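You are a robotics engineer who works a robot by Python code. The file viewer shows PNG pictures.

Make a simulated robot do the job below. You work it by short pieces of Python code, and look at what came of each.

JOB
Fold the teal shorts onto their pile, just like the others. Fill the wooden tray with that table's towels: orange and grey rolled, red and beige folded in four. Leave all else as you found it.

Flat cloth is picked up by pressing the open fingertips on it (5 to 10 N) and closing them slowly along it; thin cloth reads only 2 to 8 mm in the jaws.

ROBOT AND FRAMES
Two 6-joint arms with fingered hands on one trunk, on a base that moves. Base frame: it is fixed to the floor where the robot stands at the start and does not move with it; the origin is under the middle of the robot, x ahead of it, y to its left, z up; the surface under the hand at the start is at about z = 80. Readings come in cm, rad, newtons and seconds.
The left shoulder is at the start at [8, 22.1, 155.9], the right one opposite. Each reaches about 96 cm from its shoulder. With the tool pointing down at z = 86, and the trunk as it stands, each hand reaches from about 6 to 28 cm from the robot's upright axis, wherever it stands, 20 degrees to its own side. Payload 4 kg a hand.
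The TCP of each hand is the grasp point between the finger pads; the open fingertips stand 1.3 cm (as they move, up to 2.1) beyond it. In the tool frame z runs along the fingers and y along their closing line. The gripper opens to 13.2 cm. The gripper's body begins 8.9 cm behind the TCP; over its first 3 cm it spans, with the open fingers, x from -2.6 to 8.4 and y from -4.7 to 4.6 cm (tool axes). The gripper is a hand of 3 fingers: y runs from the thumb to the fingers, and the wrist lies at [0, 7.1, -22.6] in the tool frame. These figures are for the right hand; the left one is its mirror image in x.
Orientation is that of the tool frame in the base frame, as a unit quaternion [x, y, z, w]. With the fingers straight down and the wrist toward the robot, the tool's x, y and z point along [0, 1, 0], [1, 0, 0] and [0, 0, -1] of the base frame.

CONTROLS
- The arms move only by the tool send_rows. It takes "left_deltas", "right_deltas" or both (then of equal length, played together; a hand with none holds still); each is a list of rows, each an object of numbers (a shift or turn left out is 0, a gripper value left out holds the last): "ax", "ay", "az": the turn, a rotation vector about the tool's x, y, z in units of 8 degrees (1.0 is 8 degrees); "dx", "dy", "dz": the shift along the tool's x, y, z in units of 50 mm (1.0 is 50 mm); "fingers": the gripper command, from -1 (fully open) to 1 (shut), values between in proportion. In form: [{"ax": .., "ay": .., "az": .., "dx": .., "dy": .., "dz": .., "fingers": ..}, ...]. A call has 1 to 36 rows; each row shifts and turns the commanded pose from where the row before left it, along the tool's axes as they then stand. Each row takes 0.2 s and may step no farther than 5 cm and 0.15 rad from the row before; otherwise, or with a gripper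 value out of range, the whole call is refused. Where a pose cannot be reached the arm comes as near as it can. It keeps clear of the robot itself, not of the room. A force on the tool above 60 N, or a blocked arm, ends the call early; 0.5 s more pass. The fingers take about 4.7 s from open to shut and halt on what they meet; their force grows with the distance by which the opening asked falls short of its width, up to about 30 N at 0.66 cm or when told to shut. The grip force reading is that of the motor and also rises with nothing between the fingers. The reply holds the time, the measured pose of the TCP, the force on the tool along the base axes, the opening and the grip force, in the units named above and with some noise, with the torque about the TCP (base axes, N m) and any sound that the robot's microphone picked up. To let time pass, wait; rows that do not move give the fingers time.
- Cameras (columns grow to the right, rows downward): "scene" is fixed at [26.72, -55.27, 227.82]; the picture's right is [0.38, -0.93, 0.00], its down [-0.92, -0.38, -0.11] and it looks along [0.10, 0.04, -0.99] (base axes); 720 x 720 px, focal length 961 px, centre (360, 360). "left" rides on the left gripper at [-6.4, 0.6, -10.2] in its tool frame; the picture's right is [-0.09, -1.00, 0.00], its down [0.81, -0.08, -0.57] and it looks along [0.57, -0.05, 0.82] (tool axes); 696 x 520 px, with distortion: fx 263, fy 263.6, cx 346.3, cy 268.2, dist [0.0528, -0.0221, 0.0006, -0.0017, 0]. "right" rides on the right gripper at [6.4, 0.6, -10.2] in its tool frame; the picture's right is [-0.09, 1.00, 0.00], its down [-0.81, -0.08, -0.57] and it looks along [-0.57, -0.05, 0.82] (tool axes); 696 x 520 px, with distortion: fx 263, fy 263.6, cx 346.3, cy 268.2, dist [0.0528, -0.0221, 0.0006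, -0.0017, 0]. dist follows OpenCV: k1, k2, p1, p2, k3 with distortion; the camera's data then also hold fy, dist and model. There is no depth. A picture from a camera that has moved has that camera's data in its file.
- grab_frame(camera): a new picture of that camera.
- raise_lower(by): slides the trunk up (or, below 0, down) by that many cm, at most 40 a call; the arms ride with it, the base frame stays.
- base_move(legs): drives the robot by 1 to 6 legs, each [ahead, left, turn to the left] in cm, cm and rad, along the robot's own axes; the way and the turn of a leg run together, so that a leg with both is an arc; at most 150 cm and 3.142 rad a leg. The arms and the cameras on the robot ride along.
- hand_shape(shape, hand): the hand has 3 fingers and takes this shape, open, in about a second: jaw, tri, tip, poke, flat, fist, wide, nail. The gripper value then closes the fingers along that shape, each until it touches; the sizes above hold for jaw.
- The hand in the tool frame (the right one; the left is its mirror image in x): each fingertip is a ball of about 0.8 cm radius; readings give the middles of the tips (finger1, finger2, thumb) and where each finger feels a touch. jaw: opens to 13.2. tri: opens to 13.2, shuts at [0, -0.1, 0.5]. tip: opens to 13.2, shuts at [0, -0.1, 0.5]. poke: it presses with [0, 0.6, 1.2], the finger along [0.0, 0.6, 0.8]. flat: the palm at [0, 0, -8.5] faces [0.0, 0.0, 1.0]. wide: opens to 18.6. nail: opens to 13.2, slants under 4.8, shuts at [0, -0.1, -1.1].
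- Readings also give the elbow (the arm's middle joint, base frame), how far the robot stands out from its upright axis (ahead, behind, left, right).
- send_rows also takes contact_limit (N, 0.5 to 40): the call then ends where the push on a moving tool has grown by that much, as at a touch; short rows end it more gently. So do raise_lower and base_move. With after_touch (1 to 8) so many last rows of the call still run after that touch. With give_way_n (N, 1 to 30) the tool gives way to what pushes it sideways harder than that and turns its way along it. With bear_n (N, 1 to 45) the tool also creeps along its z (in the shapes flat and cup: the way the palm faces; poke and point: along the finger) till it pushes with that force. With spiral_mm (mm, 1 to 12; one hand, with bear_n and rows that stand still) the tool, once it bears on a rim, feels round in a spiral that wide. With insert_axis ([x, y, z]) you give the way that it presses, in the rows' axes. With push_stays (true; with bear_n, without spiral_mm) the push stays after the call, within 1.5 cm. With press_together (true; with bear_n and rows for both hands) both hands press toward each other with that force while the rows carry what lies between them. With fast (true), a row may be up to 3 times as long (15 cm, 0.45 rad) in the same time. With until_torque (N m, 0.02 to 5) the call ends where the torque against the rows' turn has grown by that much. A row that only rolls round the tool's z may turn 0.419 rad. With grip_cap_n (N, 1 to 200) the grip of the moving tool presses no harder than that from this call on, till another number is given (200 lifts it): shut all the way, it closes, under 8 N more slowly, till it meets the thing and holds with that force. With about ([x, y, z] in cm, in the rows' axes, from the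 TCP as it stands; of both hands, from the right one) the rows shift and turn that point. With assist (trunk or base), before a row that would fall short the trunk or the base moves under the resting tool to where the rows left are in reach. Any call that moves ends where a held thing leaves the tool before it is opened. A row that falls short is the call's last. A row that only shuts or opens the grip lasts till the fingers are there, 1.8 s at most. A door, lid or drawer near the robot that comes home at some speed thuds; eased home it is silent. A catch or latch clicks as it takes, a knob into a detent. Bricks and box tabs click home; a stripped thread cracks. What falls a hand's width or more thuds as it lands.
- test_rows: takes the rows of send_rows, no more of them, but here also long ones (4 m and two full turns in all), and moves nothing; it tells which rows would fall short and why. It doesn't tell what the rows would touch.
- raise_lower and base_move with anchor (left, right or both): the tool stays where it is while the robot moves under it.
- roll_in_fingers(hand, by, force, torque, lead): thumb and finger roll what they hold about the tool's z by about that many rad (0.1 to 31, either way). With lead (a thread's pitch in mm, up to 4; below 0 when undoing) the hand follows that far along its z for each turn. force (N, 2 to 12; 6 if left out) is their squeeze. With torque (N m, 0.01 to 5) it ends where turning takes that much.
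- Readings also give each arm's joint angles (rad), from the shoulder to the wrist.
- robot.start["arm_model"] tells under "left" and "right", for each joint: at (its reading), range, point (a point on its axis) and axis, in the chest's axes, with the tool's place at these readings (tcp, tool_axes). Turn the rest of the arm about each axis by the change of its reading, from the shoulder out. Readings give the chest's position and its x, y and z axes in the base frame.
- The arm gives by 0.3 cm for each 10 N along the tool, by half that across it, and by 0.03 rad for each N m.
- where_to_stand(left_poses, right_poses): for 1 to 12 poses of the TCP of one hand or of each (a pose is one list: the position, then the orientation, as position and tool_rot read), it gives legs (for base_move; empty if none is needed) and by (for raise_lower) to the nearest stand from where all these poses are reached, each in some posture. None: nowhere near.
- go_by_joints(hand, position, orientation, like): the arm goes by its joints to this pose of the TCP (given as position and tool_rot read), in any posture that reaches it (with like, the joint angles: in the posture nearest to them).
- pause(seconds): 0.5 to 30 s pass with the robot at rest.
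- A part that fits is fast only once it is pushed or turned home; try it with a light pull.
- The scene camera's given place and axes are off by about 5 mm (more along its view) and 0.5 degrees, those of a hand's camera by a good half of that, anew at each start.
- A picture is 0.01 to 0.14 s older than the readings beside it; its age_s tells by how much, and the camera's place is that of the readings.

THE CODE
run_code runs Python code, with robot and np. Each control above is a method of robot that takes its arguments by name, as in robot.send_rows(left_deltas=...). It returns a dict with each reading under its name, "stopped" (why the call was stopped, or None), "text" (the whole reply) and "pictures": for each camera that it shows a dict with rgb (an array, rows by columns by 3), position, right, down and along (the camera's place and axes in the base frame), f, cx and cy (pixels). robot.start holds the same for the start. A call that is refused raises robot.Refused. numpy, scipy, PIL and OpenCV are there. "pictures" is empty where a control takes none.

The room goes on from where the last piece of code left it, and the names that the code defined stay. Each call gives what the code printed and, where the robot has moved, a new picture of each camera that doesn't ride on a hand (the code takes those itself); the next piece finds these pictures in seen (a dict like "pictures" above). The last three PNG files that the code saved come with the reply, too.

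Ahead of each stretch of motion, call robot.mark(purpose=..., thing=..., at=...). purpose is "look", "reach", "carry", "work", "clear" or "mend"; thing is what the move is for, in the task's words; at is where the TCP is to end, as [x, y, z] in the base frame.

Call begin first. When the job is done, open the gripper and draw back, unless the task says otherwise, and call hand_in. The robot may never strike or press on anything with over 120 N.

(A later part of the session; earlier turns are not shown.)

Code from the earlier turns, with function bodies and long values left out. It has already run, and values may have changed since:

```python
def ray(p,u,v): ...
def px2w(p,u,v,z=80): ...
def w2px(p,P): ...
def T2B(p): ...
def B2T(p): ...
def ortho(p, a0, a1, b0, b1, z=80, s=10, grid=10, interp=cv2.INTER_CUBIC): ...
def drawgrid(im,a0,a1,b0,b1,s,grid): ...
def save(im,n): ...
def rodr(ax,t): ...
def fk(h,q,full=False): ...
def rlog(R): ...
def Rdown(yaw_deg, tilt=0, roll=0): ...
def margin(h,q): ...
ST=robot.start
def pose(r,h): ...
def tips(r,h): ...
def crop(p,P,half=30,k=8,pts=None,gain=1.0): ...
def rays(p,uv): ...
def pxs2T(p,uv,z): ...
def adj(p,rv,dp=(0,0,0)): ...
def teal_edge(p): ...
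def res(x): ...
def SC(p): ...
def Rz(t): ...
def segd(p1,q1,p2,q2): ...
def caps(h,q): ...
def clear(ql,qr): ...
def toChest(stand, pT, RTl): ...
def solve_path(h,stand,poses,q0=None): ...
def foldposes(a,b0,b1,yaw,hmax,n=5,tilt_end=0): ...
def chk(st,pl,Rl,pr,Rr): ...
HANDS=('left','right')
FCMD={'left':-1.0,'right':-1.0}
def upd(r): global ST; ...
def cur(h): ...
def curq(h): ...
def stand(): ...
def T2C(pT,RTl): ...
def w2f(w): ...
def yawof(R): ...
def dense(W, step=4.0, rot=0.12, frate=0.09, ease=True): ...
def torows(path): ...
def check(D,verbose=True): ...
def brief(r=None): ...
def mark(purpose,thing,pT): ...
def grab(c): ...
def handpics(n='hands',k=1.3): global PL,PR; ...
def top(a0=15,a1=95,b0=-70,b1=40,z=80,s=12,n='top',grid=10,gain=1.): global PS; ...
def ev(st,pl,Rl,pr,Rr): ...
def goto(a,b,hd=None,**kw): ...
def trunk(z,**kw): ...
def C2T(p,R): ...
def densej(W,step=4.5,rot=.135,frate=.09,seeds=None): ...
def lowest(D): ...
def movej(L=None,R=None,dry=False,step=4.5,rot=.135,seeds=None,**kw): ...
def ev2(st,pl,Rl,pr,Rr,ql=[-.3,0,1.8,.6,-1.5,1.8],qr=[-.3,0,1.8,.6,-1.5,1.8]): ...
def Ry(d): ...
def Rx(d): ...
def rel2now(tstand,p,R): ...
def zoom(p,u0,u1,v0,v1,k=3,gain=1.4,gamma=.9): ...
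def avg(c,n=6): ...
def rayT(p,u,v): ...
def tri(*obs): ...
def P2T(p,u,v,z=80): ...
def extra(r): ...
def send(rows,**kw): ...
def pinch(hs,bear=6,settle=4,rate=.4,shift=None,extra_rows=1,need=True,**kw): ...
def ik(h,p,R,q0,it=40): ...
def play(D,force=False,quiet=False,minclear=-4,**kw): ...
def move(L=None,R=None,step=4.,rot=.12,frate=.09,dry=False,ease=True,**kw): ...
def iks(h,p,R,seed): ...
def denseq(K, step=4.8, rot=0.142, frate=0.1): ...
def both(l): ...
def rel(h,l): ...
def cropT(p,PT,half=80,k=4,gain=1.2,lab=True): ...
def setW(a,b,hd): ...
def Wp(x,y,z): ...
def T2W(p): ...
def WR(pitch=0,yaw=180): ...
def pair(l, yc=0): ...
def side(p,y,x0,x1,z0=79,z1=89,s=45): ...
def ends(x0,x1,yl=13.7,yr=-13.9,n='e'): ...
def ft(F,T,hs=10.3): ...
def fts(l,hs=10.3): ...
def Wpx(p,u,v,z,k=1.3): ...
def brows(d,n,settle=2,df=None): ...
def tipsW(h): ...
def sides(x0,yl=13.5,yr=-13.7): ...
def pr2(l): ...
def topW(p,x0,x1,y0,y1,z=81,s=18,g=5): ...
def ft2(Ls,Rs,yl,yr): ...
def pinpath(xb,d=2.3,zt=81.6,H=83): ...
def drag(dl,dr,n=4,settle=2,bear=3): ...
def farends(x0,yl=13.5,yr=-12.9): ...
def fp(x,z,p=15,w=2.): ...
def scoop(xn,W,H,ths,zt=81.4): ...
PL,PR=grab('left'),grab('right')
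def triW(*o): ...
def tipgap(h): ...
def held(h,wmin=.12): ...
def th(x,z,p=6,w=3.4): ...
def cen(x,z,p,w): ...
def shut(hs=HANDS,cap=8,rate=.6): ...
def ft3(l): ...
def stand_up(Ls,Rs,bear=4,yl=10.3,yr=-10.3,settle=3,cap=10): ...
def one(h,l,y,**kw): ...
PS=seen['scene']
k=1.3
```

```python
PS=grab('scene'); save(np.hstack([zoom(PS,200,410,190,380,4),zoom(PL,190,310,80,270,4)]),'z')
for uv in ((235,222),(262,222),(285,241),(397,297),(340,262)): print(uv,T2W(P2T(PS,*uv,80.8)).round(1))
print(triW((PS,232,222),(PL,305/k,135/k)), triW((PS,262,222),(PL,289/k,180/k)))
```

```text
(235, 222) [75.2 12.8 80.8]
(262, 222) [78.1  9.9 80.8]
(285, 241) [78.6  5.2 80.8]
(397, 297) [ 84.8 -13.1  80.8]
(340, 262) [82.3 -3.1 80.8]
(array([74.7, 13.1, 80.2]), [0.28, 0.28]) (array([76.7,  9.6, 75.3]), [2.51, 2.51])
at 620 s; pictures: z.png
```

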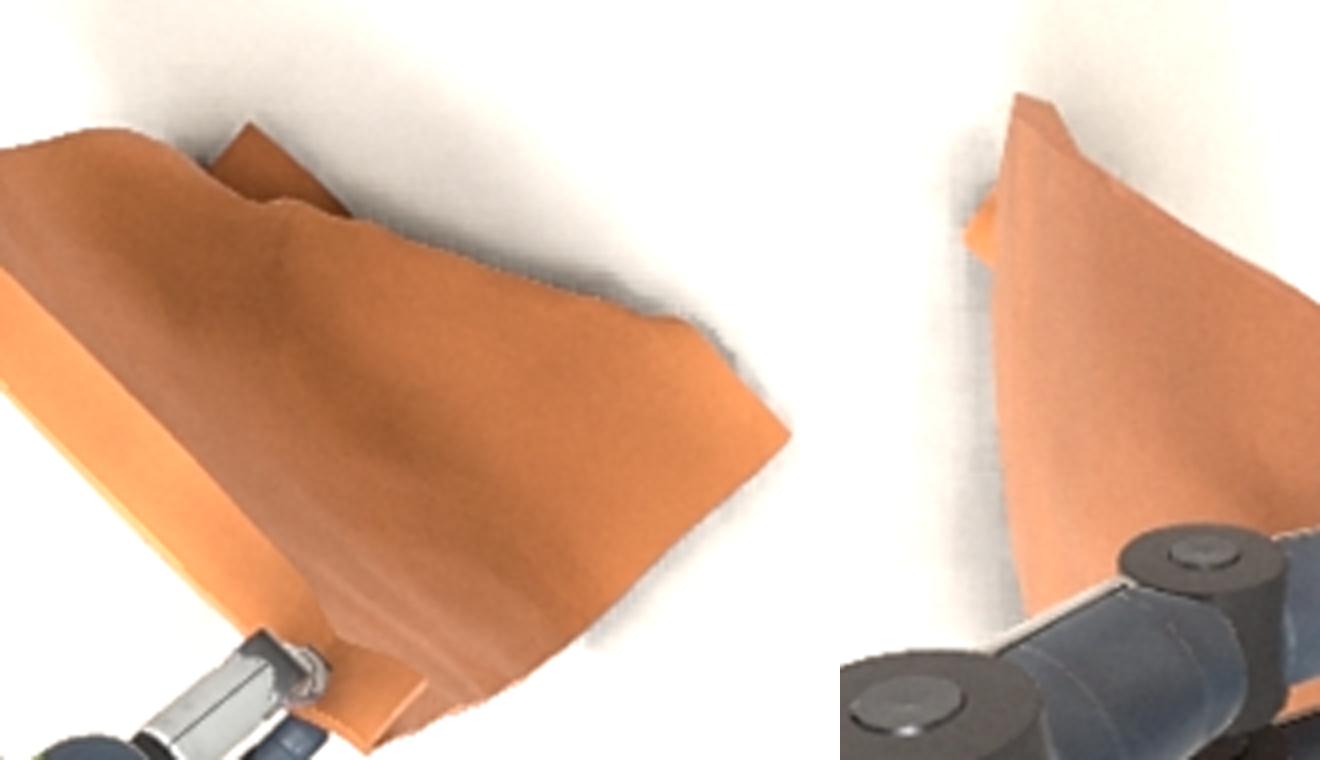

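```python
mark('work','orange towel',Wp(50,-10.6,109))
move(**pair([(51,109.5,46,10.42)],yc=-.2),step=3.2)
handpics('h'); PS=grab('scene'); save(np.hstack([zoom(PS,120,380,210,440,3.3)]),'z')
```

```text
7 rows {'left': 'err 0.00@0 marg 0.08 jump 0.07 zlink 101 q [-0.46, -0.21, 2.48, -0.61, -0.88, -2.68]', 'right': 'err 0.00@0 marg 0.10 jump 0.07 zlink 101 q [-0.52, -0.19, 2.46, -0.68, -0.9, -2.63]'} clear 7.8@7
L [ 33.5  -3.3 109.5] yaw 180 z [ 0.72  0.   -0.7 ] w 0.62 g 12.1 F [-0.  -0.4 -2.3] tipz [108.6 108.7 109.9]
R [ 33.5 -24.2 109.6] yaw 180 z [ 0.72  0.   -0.7 ] w 0.74 g 11.5 F [-1.7  2.7  2.6] tipz [108.7 108.7 110. ]
t 621.5 stand [-17.6 -14.4   0.1 138.5] stopped: None
at 622 s; pictures: scene, h.png, z.png
```

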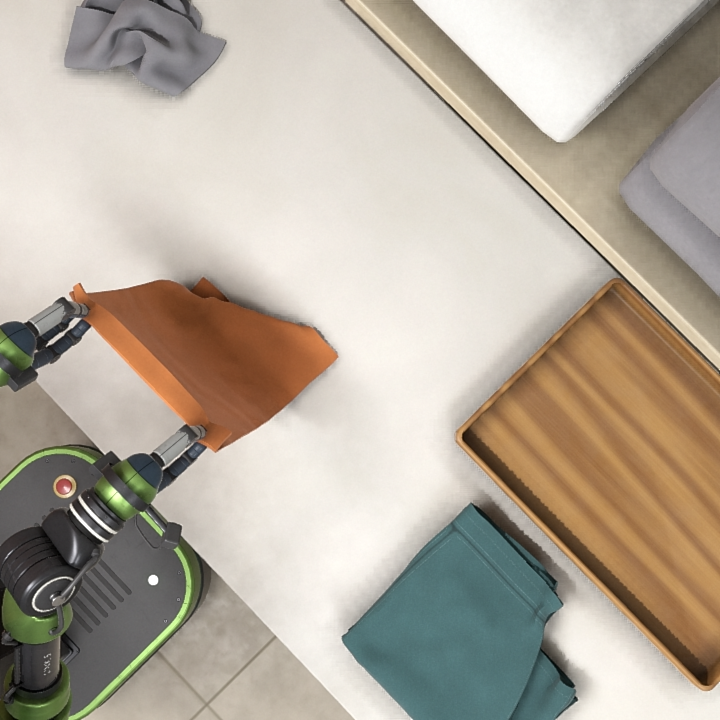

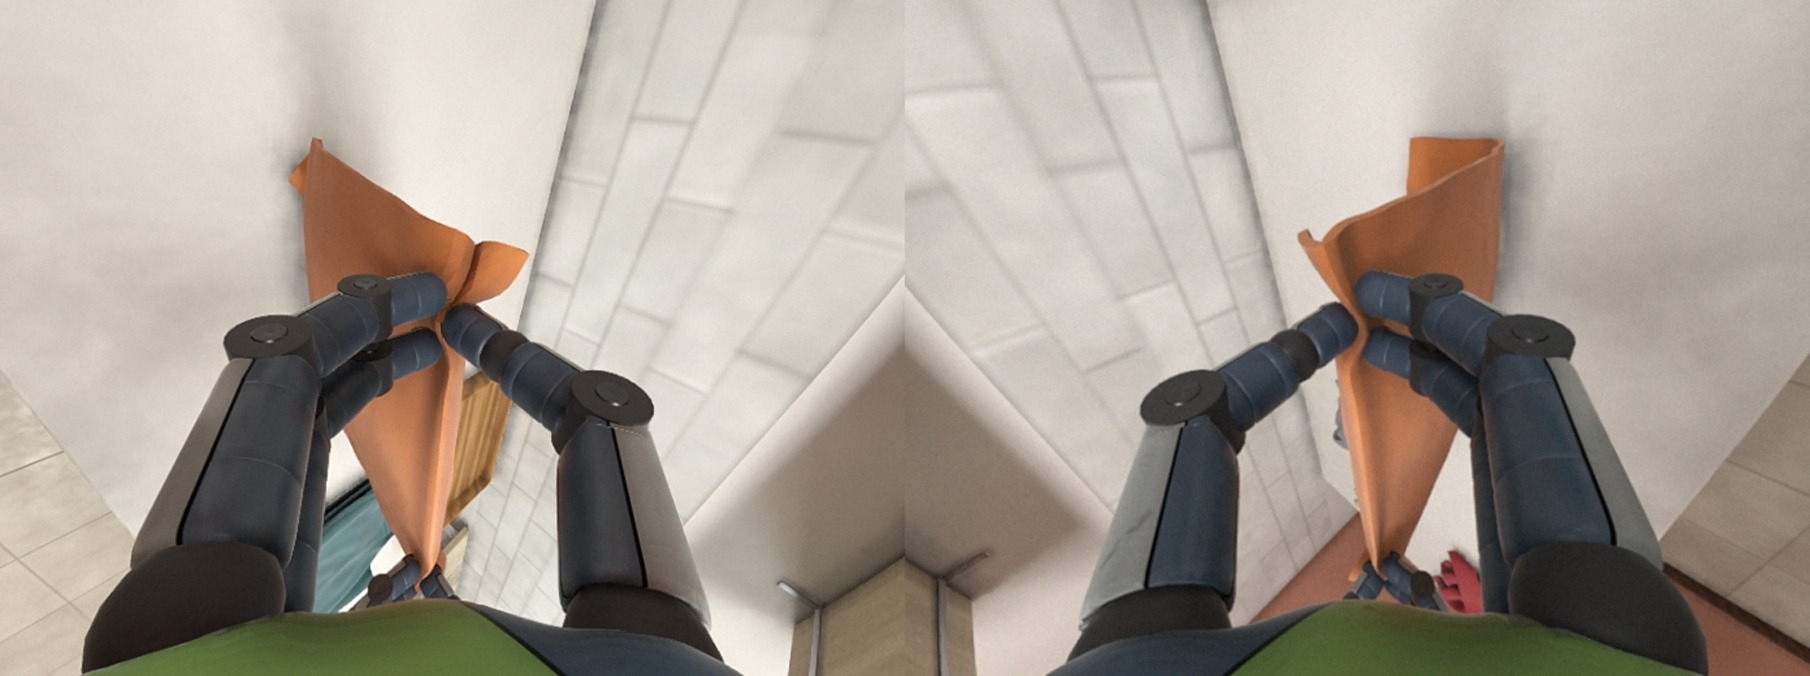

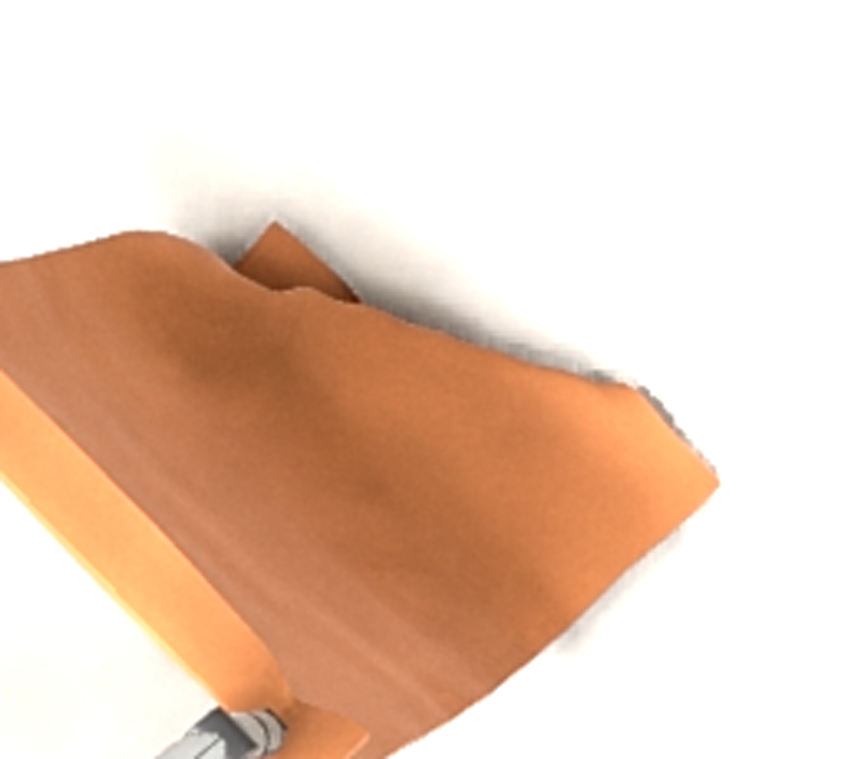

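```python
def toolpt(pic,h,u,v,x=0):
    o,d=rayT(pic,u/k,v/k); p,R=cur(h); o=R.T@(o-p); d=R.T@d; t=(x-o[0])/d[0]; return (o+t*d).round(1)
for n,uv in dict(tip=(465,325),nail=(478,305),mid=(510,352),midout=(528,330),j1out=(572,362),joint=(612,400),jointout=(652,400),prox=(705,600)).items(): print(n,toolpt(PL,'left',*uv,0),toolpt(PL,'left',*uv,-.8))
for n,uv in dict(tip=(425,295),joint=(365,285),j2=(267,337)).items(): print(n,toolpt(PL,'left',*uv,-1.2),toolpt(PL,'left',*uv,-2))
print(ST['left_fingertips'])
save(zoom(PL,300,560,200,480,3.5),'z')
```

```text
tip [ 0.  -0.5  0.5] [-0.8 -0.3 -0.8]
nail [ 0.  -1.1  2.2] [-0.8 -0.9  0.6]
mid [-0.  -1.9 -1. ] [-0.8 -1.6 -2.2]
midout [ 0.  -2.8  0.5] [-0.8 -2.4 -0.8]
j1out [ 0.  -3.9 -1.3] [-0.8 -3.4 -2.4]
joint [ 0.  -4.6 -3. ] [-0.8 -3.9 -3.9]
jointout [ 0.  -5.8 -2.9] [-0.8 -5.  -3.8]
prox [ 0.  -4.2 -7.8] [-0.8 -3.6 -8.1]
tip [-1.2  1.   0.2] [-2.   1.  -1.4]
joint [-1.2  3.1  0.6] [-2.   2.7 -1.1]
j2 [-1.2  4.8 -2.9] [-2.   4.2 -4. ]
[[-1.27, 0.83, 0.46], [1.26, 0.83, 0.43], [0.05, -0.7, 0.26]]
at 622 s; pictures: z.png
```

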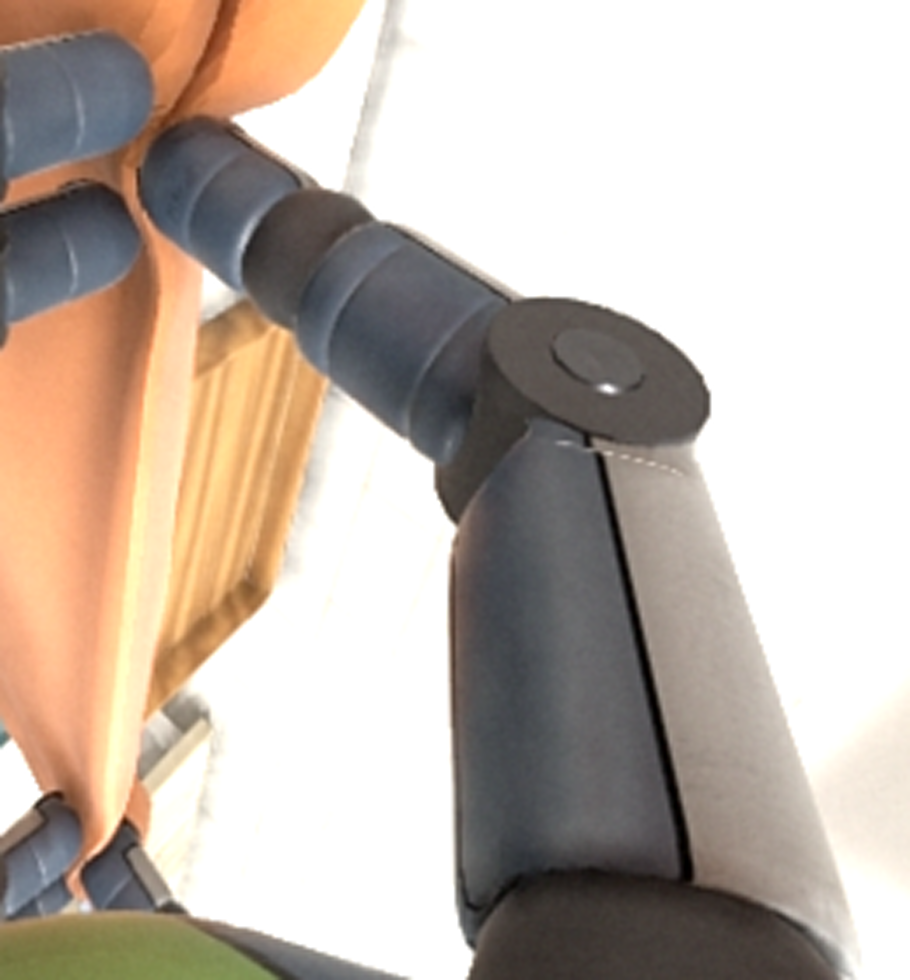

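```python
mark('work','orange towel',Wp(39.7,-10.6,82.3))
move(**pair([(45,98,34,10.42),(38,88.5,18,10.42),(35,84.2,4,10.42),(34.6,83.3,-3,10.42)],yc=-.2),step=3.2)
e0=sides(31,13.3,-13.7)
move(**pair([(36.1,83.1,-25,10.42),(37.8,82.6,-42,10.42),(39.7,82.35,-48,10.42)],yc=-.2),step=1.5,quiet=True)
print(tipsW('left'),tipsW('right'),tipgap('left'),tipgap('right'))
e=sides(31,13.3,-13.7); save(np.vstack([e0,e]),'e'); PS=grab('scene'); save(topW(PS,30,80,-20,20,81,14),'t')
```

```text
13 rows {'left': 'err 0.00@0 marg 0.09 jump 0.10 zlink 101 q [-0.48, -0.39, 2.18, -0.3, -1.22, -2.64]', 'right': 'err 0.01@0 marg 0.11 jump 0.10 zlink 101 q [-0.54, -0.37, 2.16, -0.33, -1.24, -2.58]'} clear 7.8@9
L [16.9 -3.4 83.3] yaw -180 z [-0.05  0.   -1.  ] w 0.62 g 12.0 F [ 0.6 -1.2  0. ] tipz [82.9 82.9 83.1]
R [ 17.  -24.2  83.2] yaw -180 z [-0.05 -0.01 -1.  ] w 0.55 g 11.8 F [-0.3  1.3  1.9] tipz [82.8 82.8 83. ]
t 625.7 stand [-17.6 -14.4   0.1 138.5] stopped: None
[[38.7 11.5 82.6]
 [38.7  9.  82.7]
 [40.  10.3 81.9]] [[ 38.7 -11.9  82.7]
 [ 38.7  -9.5  82.7]
 [ 40.1 -10.7  81.9]] 1.465 1.465
at 628 s; pictures: scene, h.png, e.png, t.png
```

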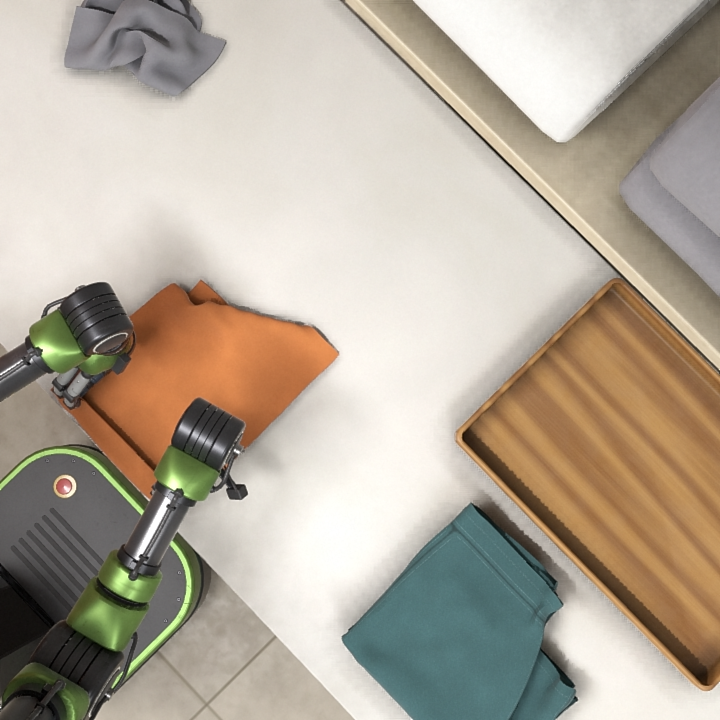

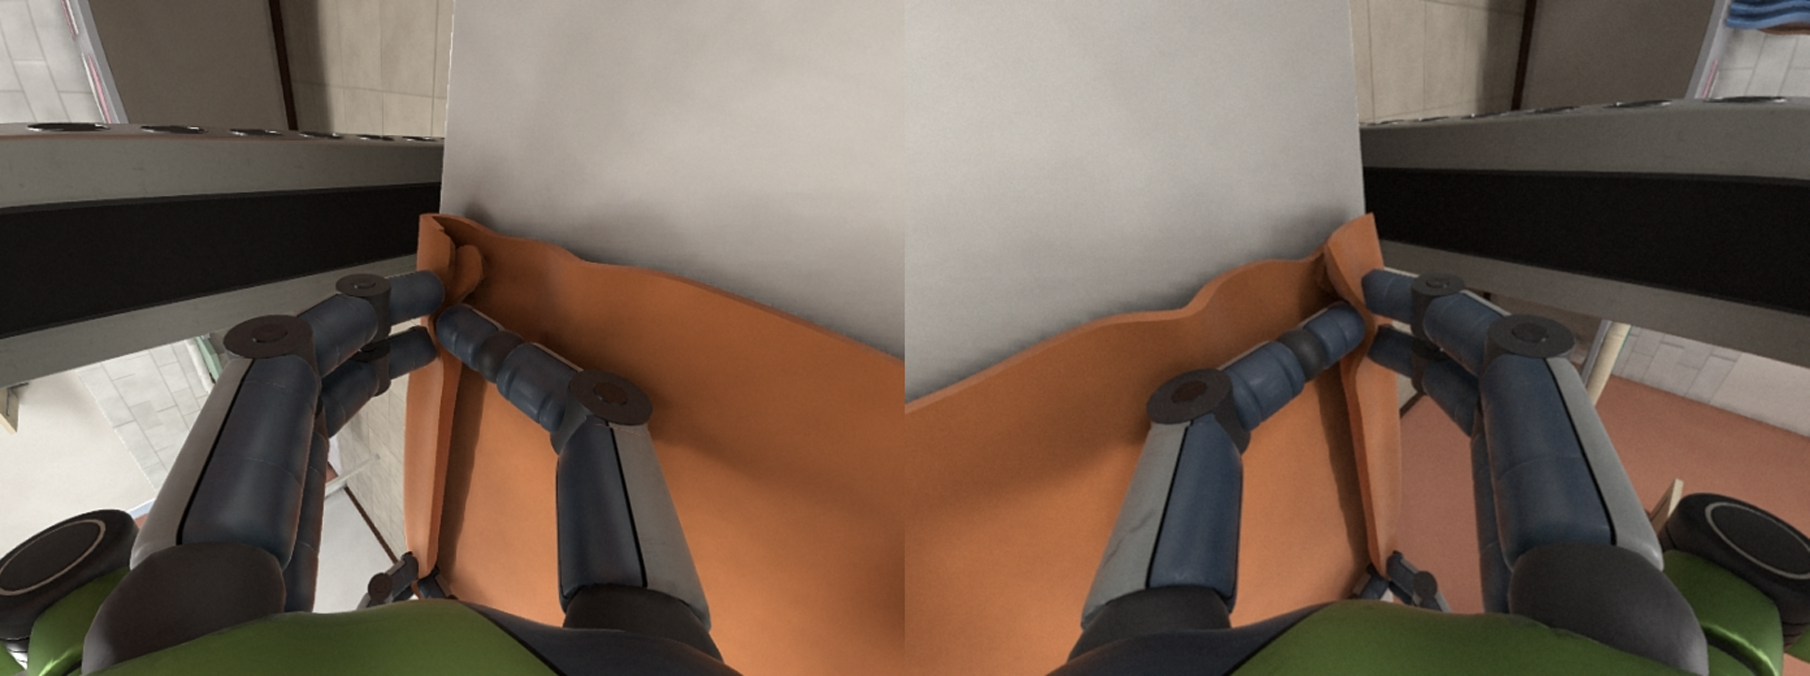

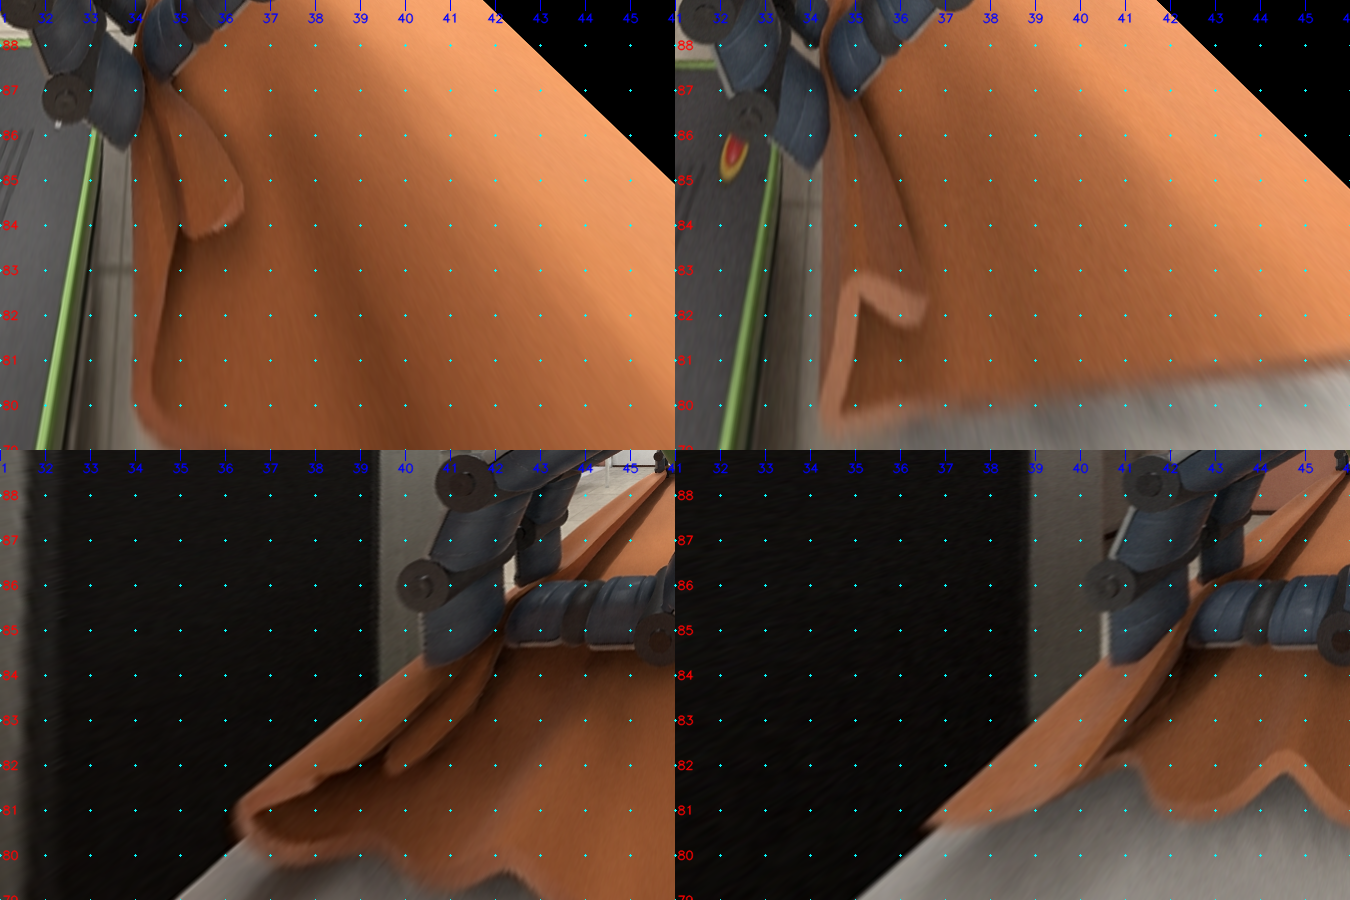

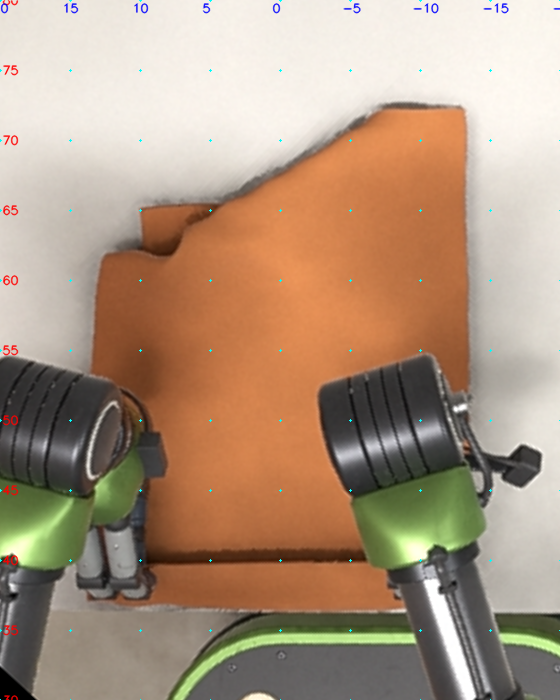

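```python
mark('work','orange towel',Wp(36,-10.6,82))
move(**pair([(39.0,83.1,-32,10.42),(37.9,82.7,-12,10.42),(37.9,81.85,-8,10.42)],yc=-.2),step=1.2,quiet=True)
print(tipsW('left'),tipsW('right'),ST['left_wrist_force'],ST['right_wrist_force'])
e0=sides(31,13.3,-13.7)
move(**ft2([((35.3,83),(38.7,81.45)),((32.8,82.4),(38.7,81.45))],[((35.3,83),(38.7,81.45)),((32.8,82.4),(38.7,81.45))],10.22,-10.62),step=1.5,quiet=True)
print(tipsW('left'),tipsW('right'),ST['left_wrist_force'],ST['right_wrist_force'])
e=sides(31,13.3,-13.7); save(np.vstack([e0,e]),'e'); PS=grab('scene'); save(np.hstack([topW(p,30,48,-16,16,80.8,16,2) for p in (PS,PL,PR)]),'t')
```

```text
[[37.  11.4 82.1]
 [37.1  8.8 82. ]
 [38.6 10.1 82.2]] [[ 37.  -11.7  81.8]
 [ 37.   -9.5  81.9]
 [ 38.4 -10.6  81.9]] [1.4, -1.9, 9.1] [-0.3, 1.1, 7.0]
[[32.7 11.6 82.1]
 [32.7  9.2 82.2]
 [39.4 10.3 81.2]] [[ 32.9 -11.8  82.4]
 [ 32.9  -9.4  82.5]
 [ 39.4 -10.6  81.4]] [1.8, -0.3, 7.0] [1.4, -1.4, 9.3]
at 633 s; pictures: scene, h.png, e.png, t.png
```

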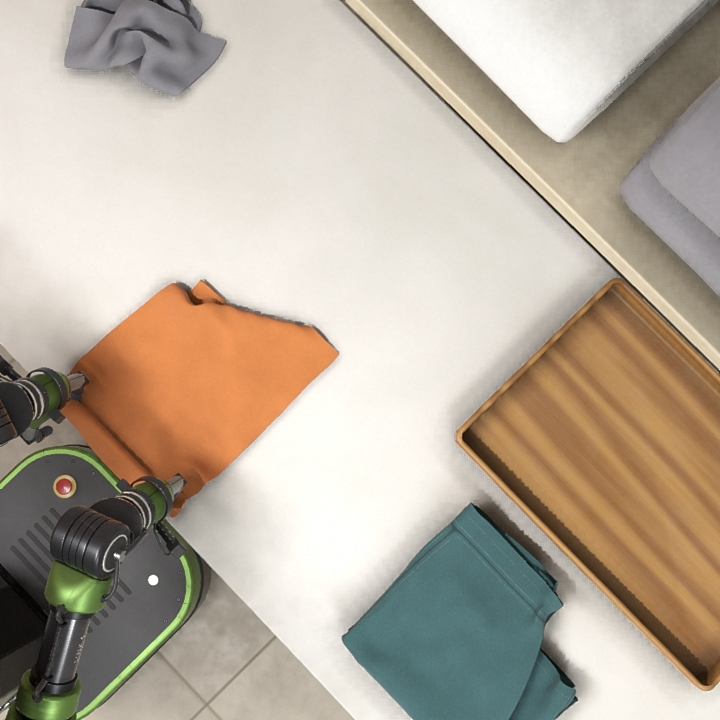

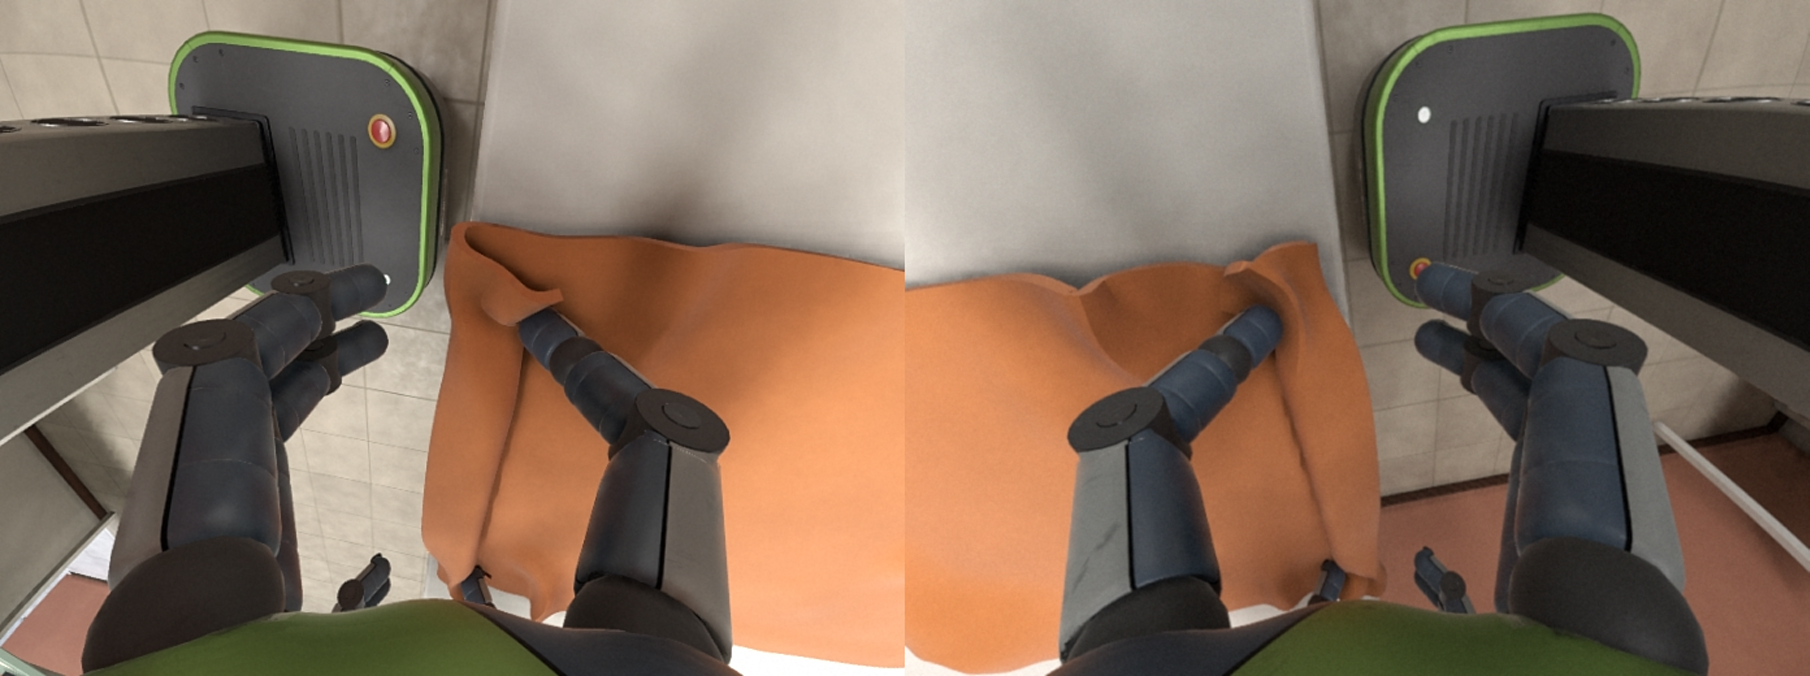

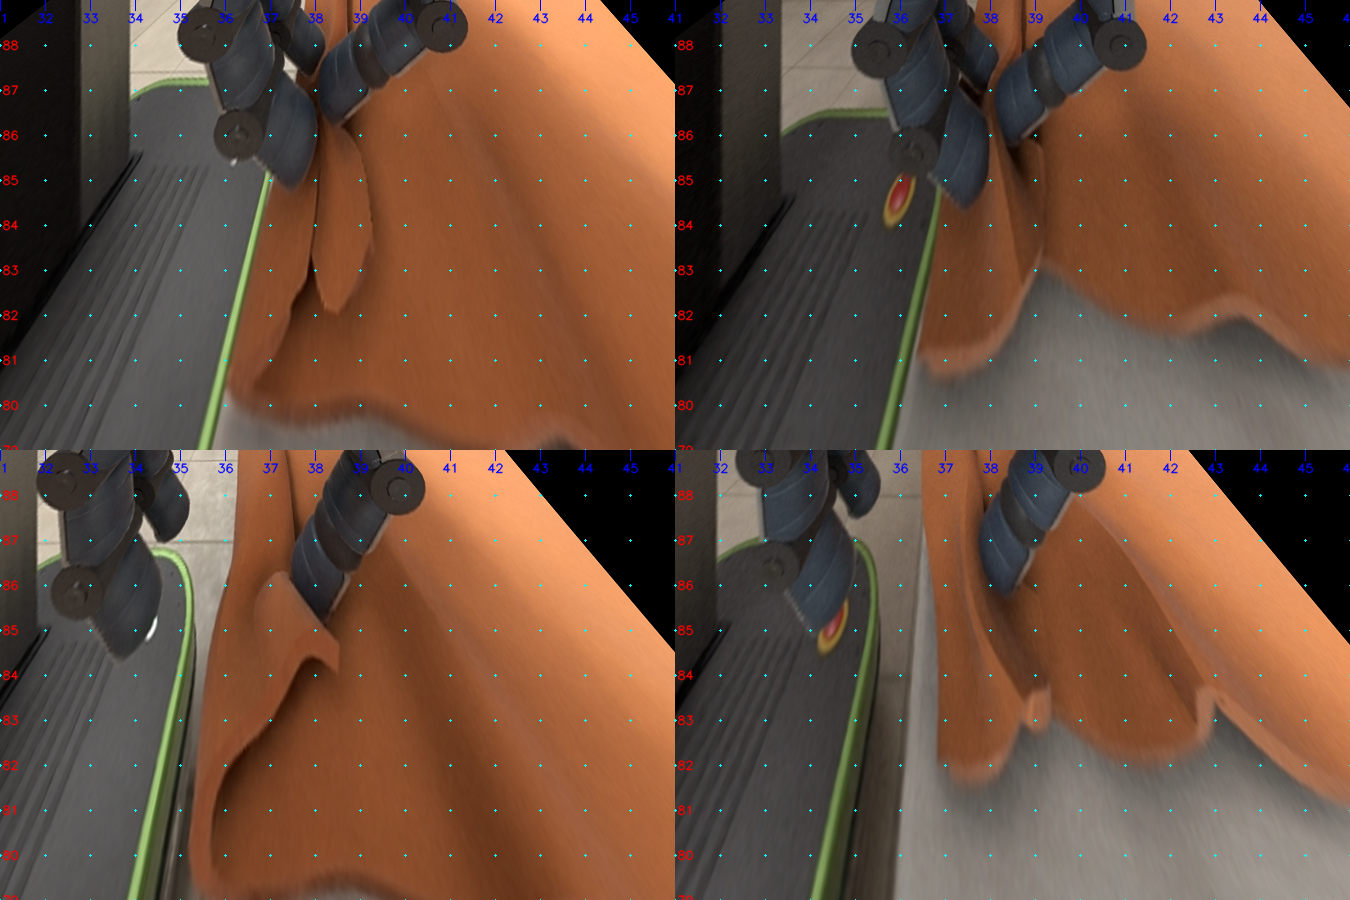

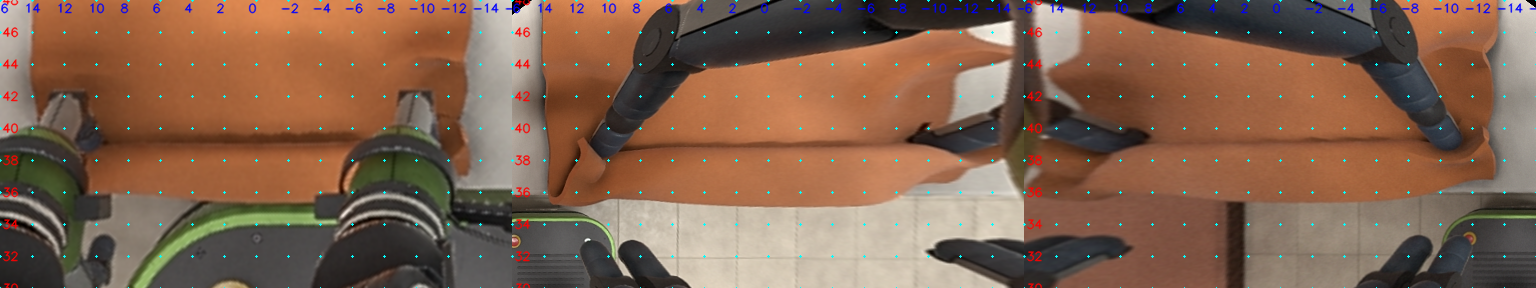

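```python
save(np.hstack([zoom(PL,315,465,150,310,5),zoom(PR,220,370,150,310,5)]),'z')
save(np.hstack([zoom(PL,305,435,330,490,5),zoom(PR,270,400,330,490,5)]),'z2')
```

```text
at 633 s; pictures: z.png, z2.png
```

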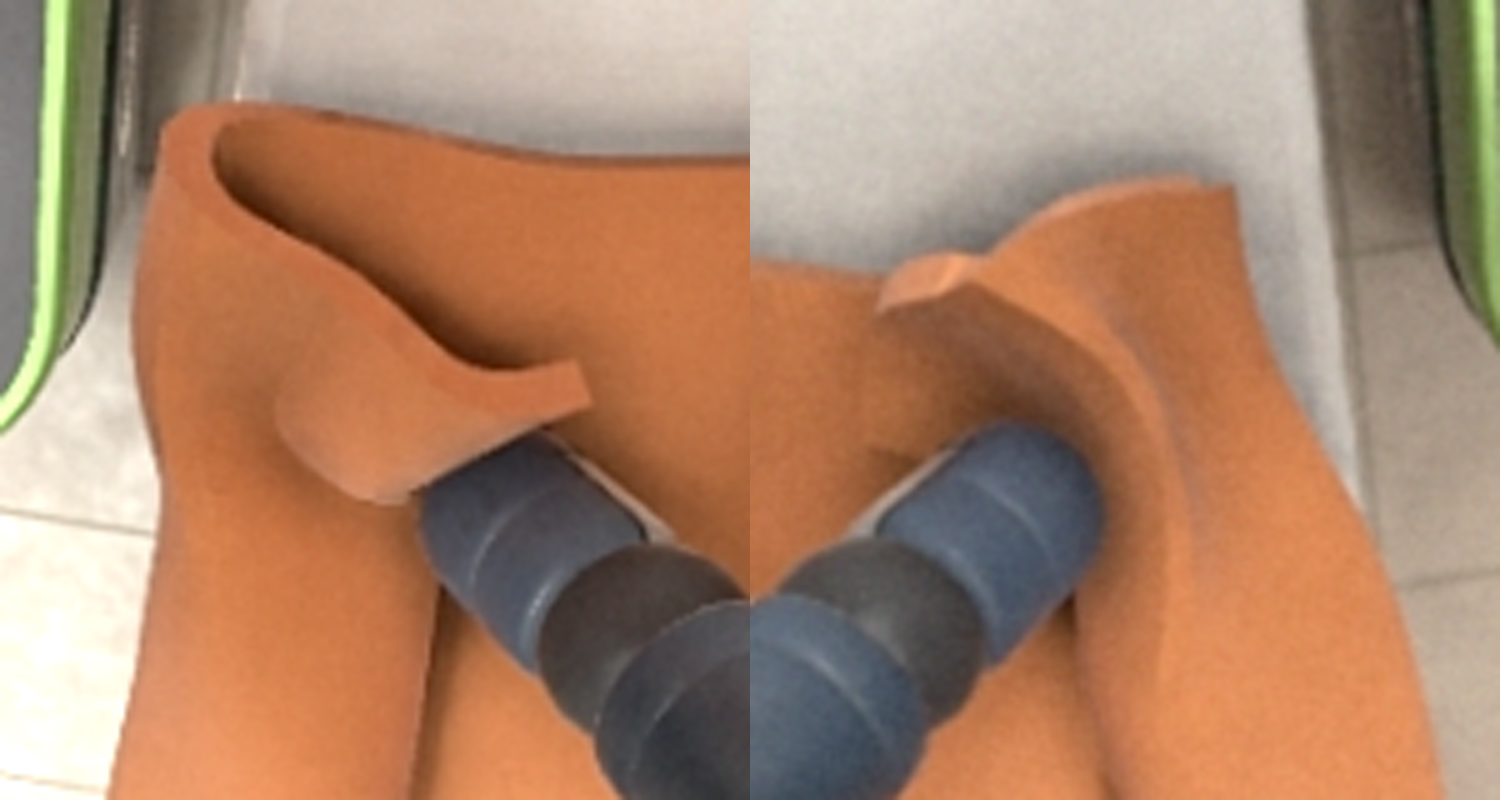

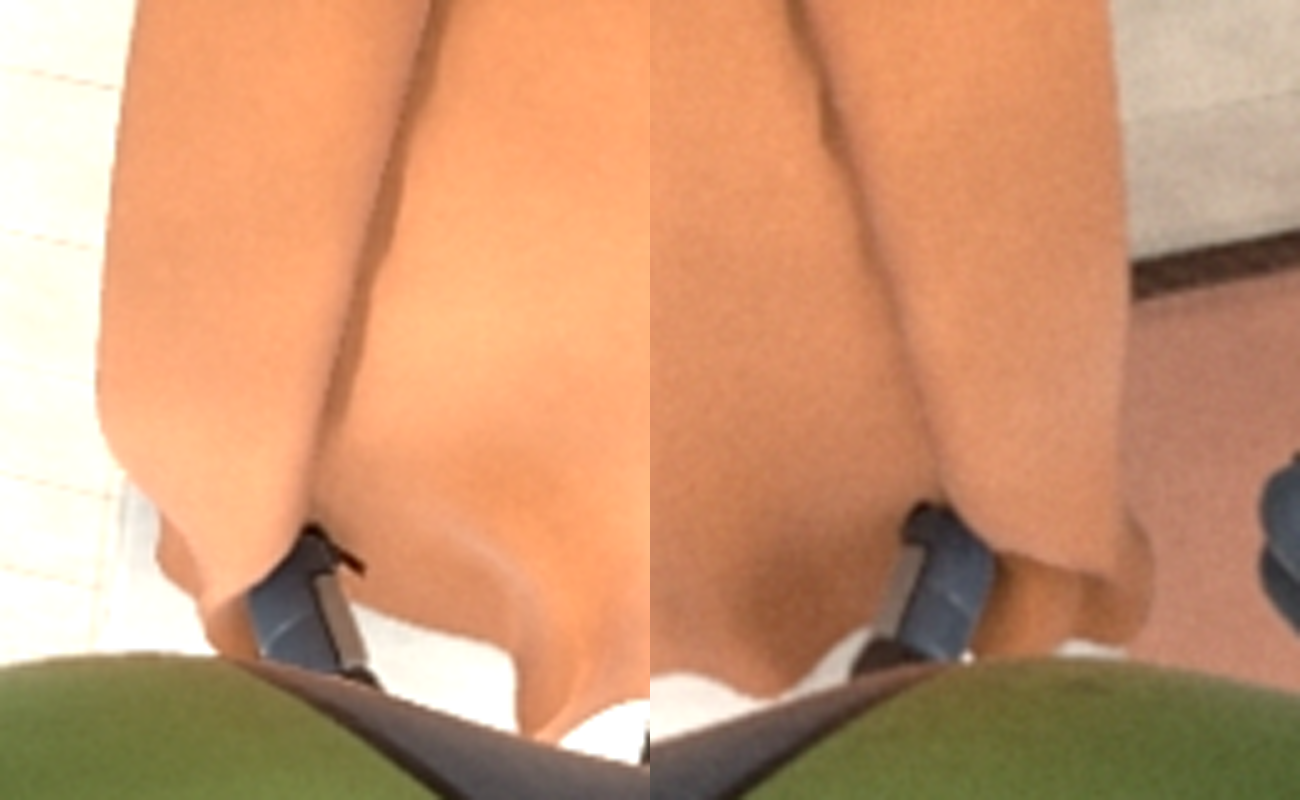

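```python
print(ST['text'][:1800]); print(FCMD,[13.2*(1-FCMD[h])/2 for h in HANDS]); print([T2W(cur(h)[0]) for h in HANDS])
```

```text
t: 632.9
left_position: [15.42, -10.12, 82.22]
left_tool_rot: [-0.548, 0.833, 0.065, -0.042]
left_wrist_force: [1.8, -0.3, 7.0]
left_ft_torque: [-0.02, -0.05, 0.01]
left_gripper_width: 4.8
left_grip_force: 0.1
left_shape: jaw
left_fingertips: [[-1.23, 3.04, 0.64], [1.18, 3.03, 0.48], [0.0, -3.72, 0.5]]
left_joint angles: [-0.41, -0.311, 0.0, 2.107, -0.216, -1.299, -2.726]
left_elbow: [-11.2, 16.2, 101.7]
right_position: [7.26, -29.44, 82.47]
right_tool_rot: [-0.548, 0.833, 0.063, -0.044]
right_wrist_force: [1.4, -1.4, 9.3]
right_ft_torque: [-0.09, -0.21, -0.01]
right_gripper_width: 4.76
right_grip_force: 0.0
right_shape: jaw
right_fingertips: [[1.2, 2.99, 0.51], [-1.2, 3.03, 0.47], [-0.02, -3.56, 0.5]]
right_joint angles: [-0.485, -0.279, 0.0, 2.089, -0.255, -1.328, -2.655]
right_elbow: [-30.0, -30.6, 101.4]
left joints allow a turn about the tool's z of: [0.175, -1.222]
right joints allow a turn about the tool's z of: [1.222, -0.175]
trunk travel left (down, up): [-63.8, 20.2]
robot x, y, heading: [-21.88, -6.23, -0.407]
stands out: [44.0, 29.0, 32.0, 32.0]
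chest position: [-21.9, -6.66, 138.52]
chest axes: [[0.9182, -0.396, -0.0002], [0.396, 0.9182, 0.0], [0.0002, -0.0001, 1.0]]
{'left': 0.33697066041996715, 'right': 0.33697066041996715} [4.3759936412282165, 4.3759936412282165]
[array([35.79176289, 10.33369081, 82.22      ]), array([ 35.97305541, -10.6380791 ,  82.47      ])]
at 633 s; pictures: none, as the robot has not moved
```

```python
mark('work','orange towel',Wp(36,-10.6,80.6))
Ls=[((32.5,80.6),(38.9,81.3)),((33.3,79.2),(38.9,81.3)),((34.5,79.0),(38.9,81.3))]
Rs=[((32.1,80.6),(38.1,81.35)),((33.1,79.2),(37.9,81.35)),((34.5,79.0),(37.9,81.35))]
move(**ft2(Ls,Rs,10.3,-10.65),step=1.5,quiet=True)
print(tipsW('left'),tipsW('right'),ST['left_wrist_force'],ST['right_wrist_force'])
e=sides(31,13.3,-13.4); save(e,'e'); PS=grab('scene'); save(np.hstack([topW(p,30,48,-16,16,81,16,2) for p in (PS,PL,PR)]),'t')
```

```text
[[34.3 11.5 78.9]
 [34.3  9.1 78.9]
 [38.8 10.2 81.2]] [[ 34.3 -11.9  78.8]
 [ 34.3  -9.5  78.8]
 [ 38.1 -10.6  81.6]] [-0.7, 0.8, 1.5] [0.0, 0.8, 7.2]
at 635 s; pictures: scene, h.png, e.png, t.png
```

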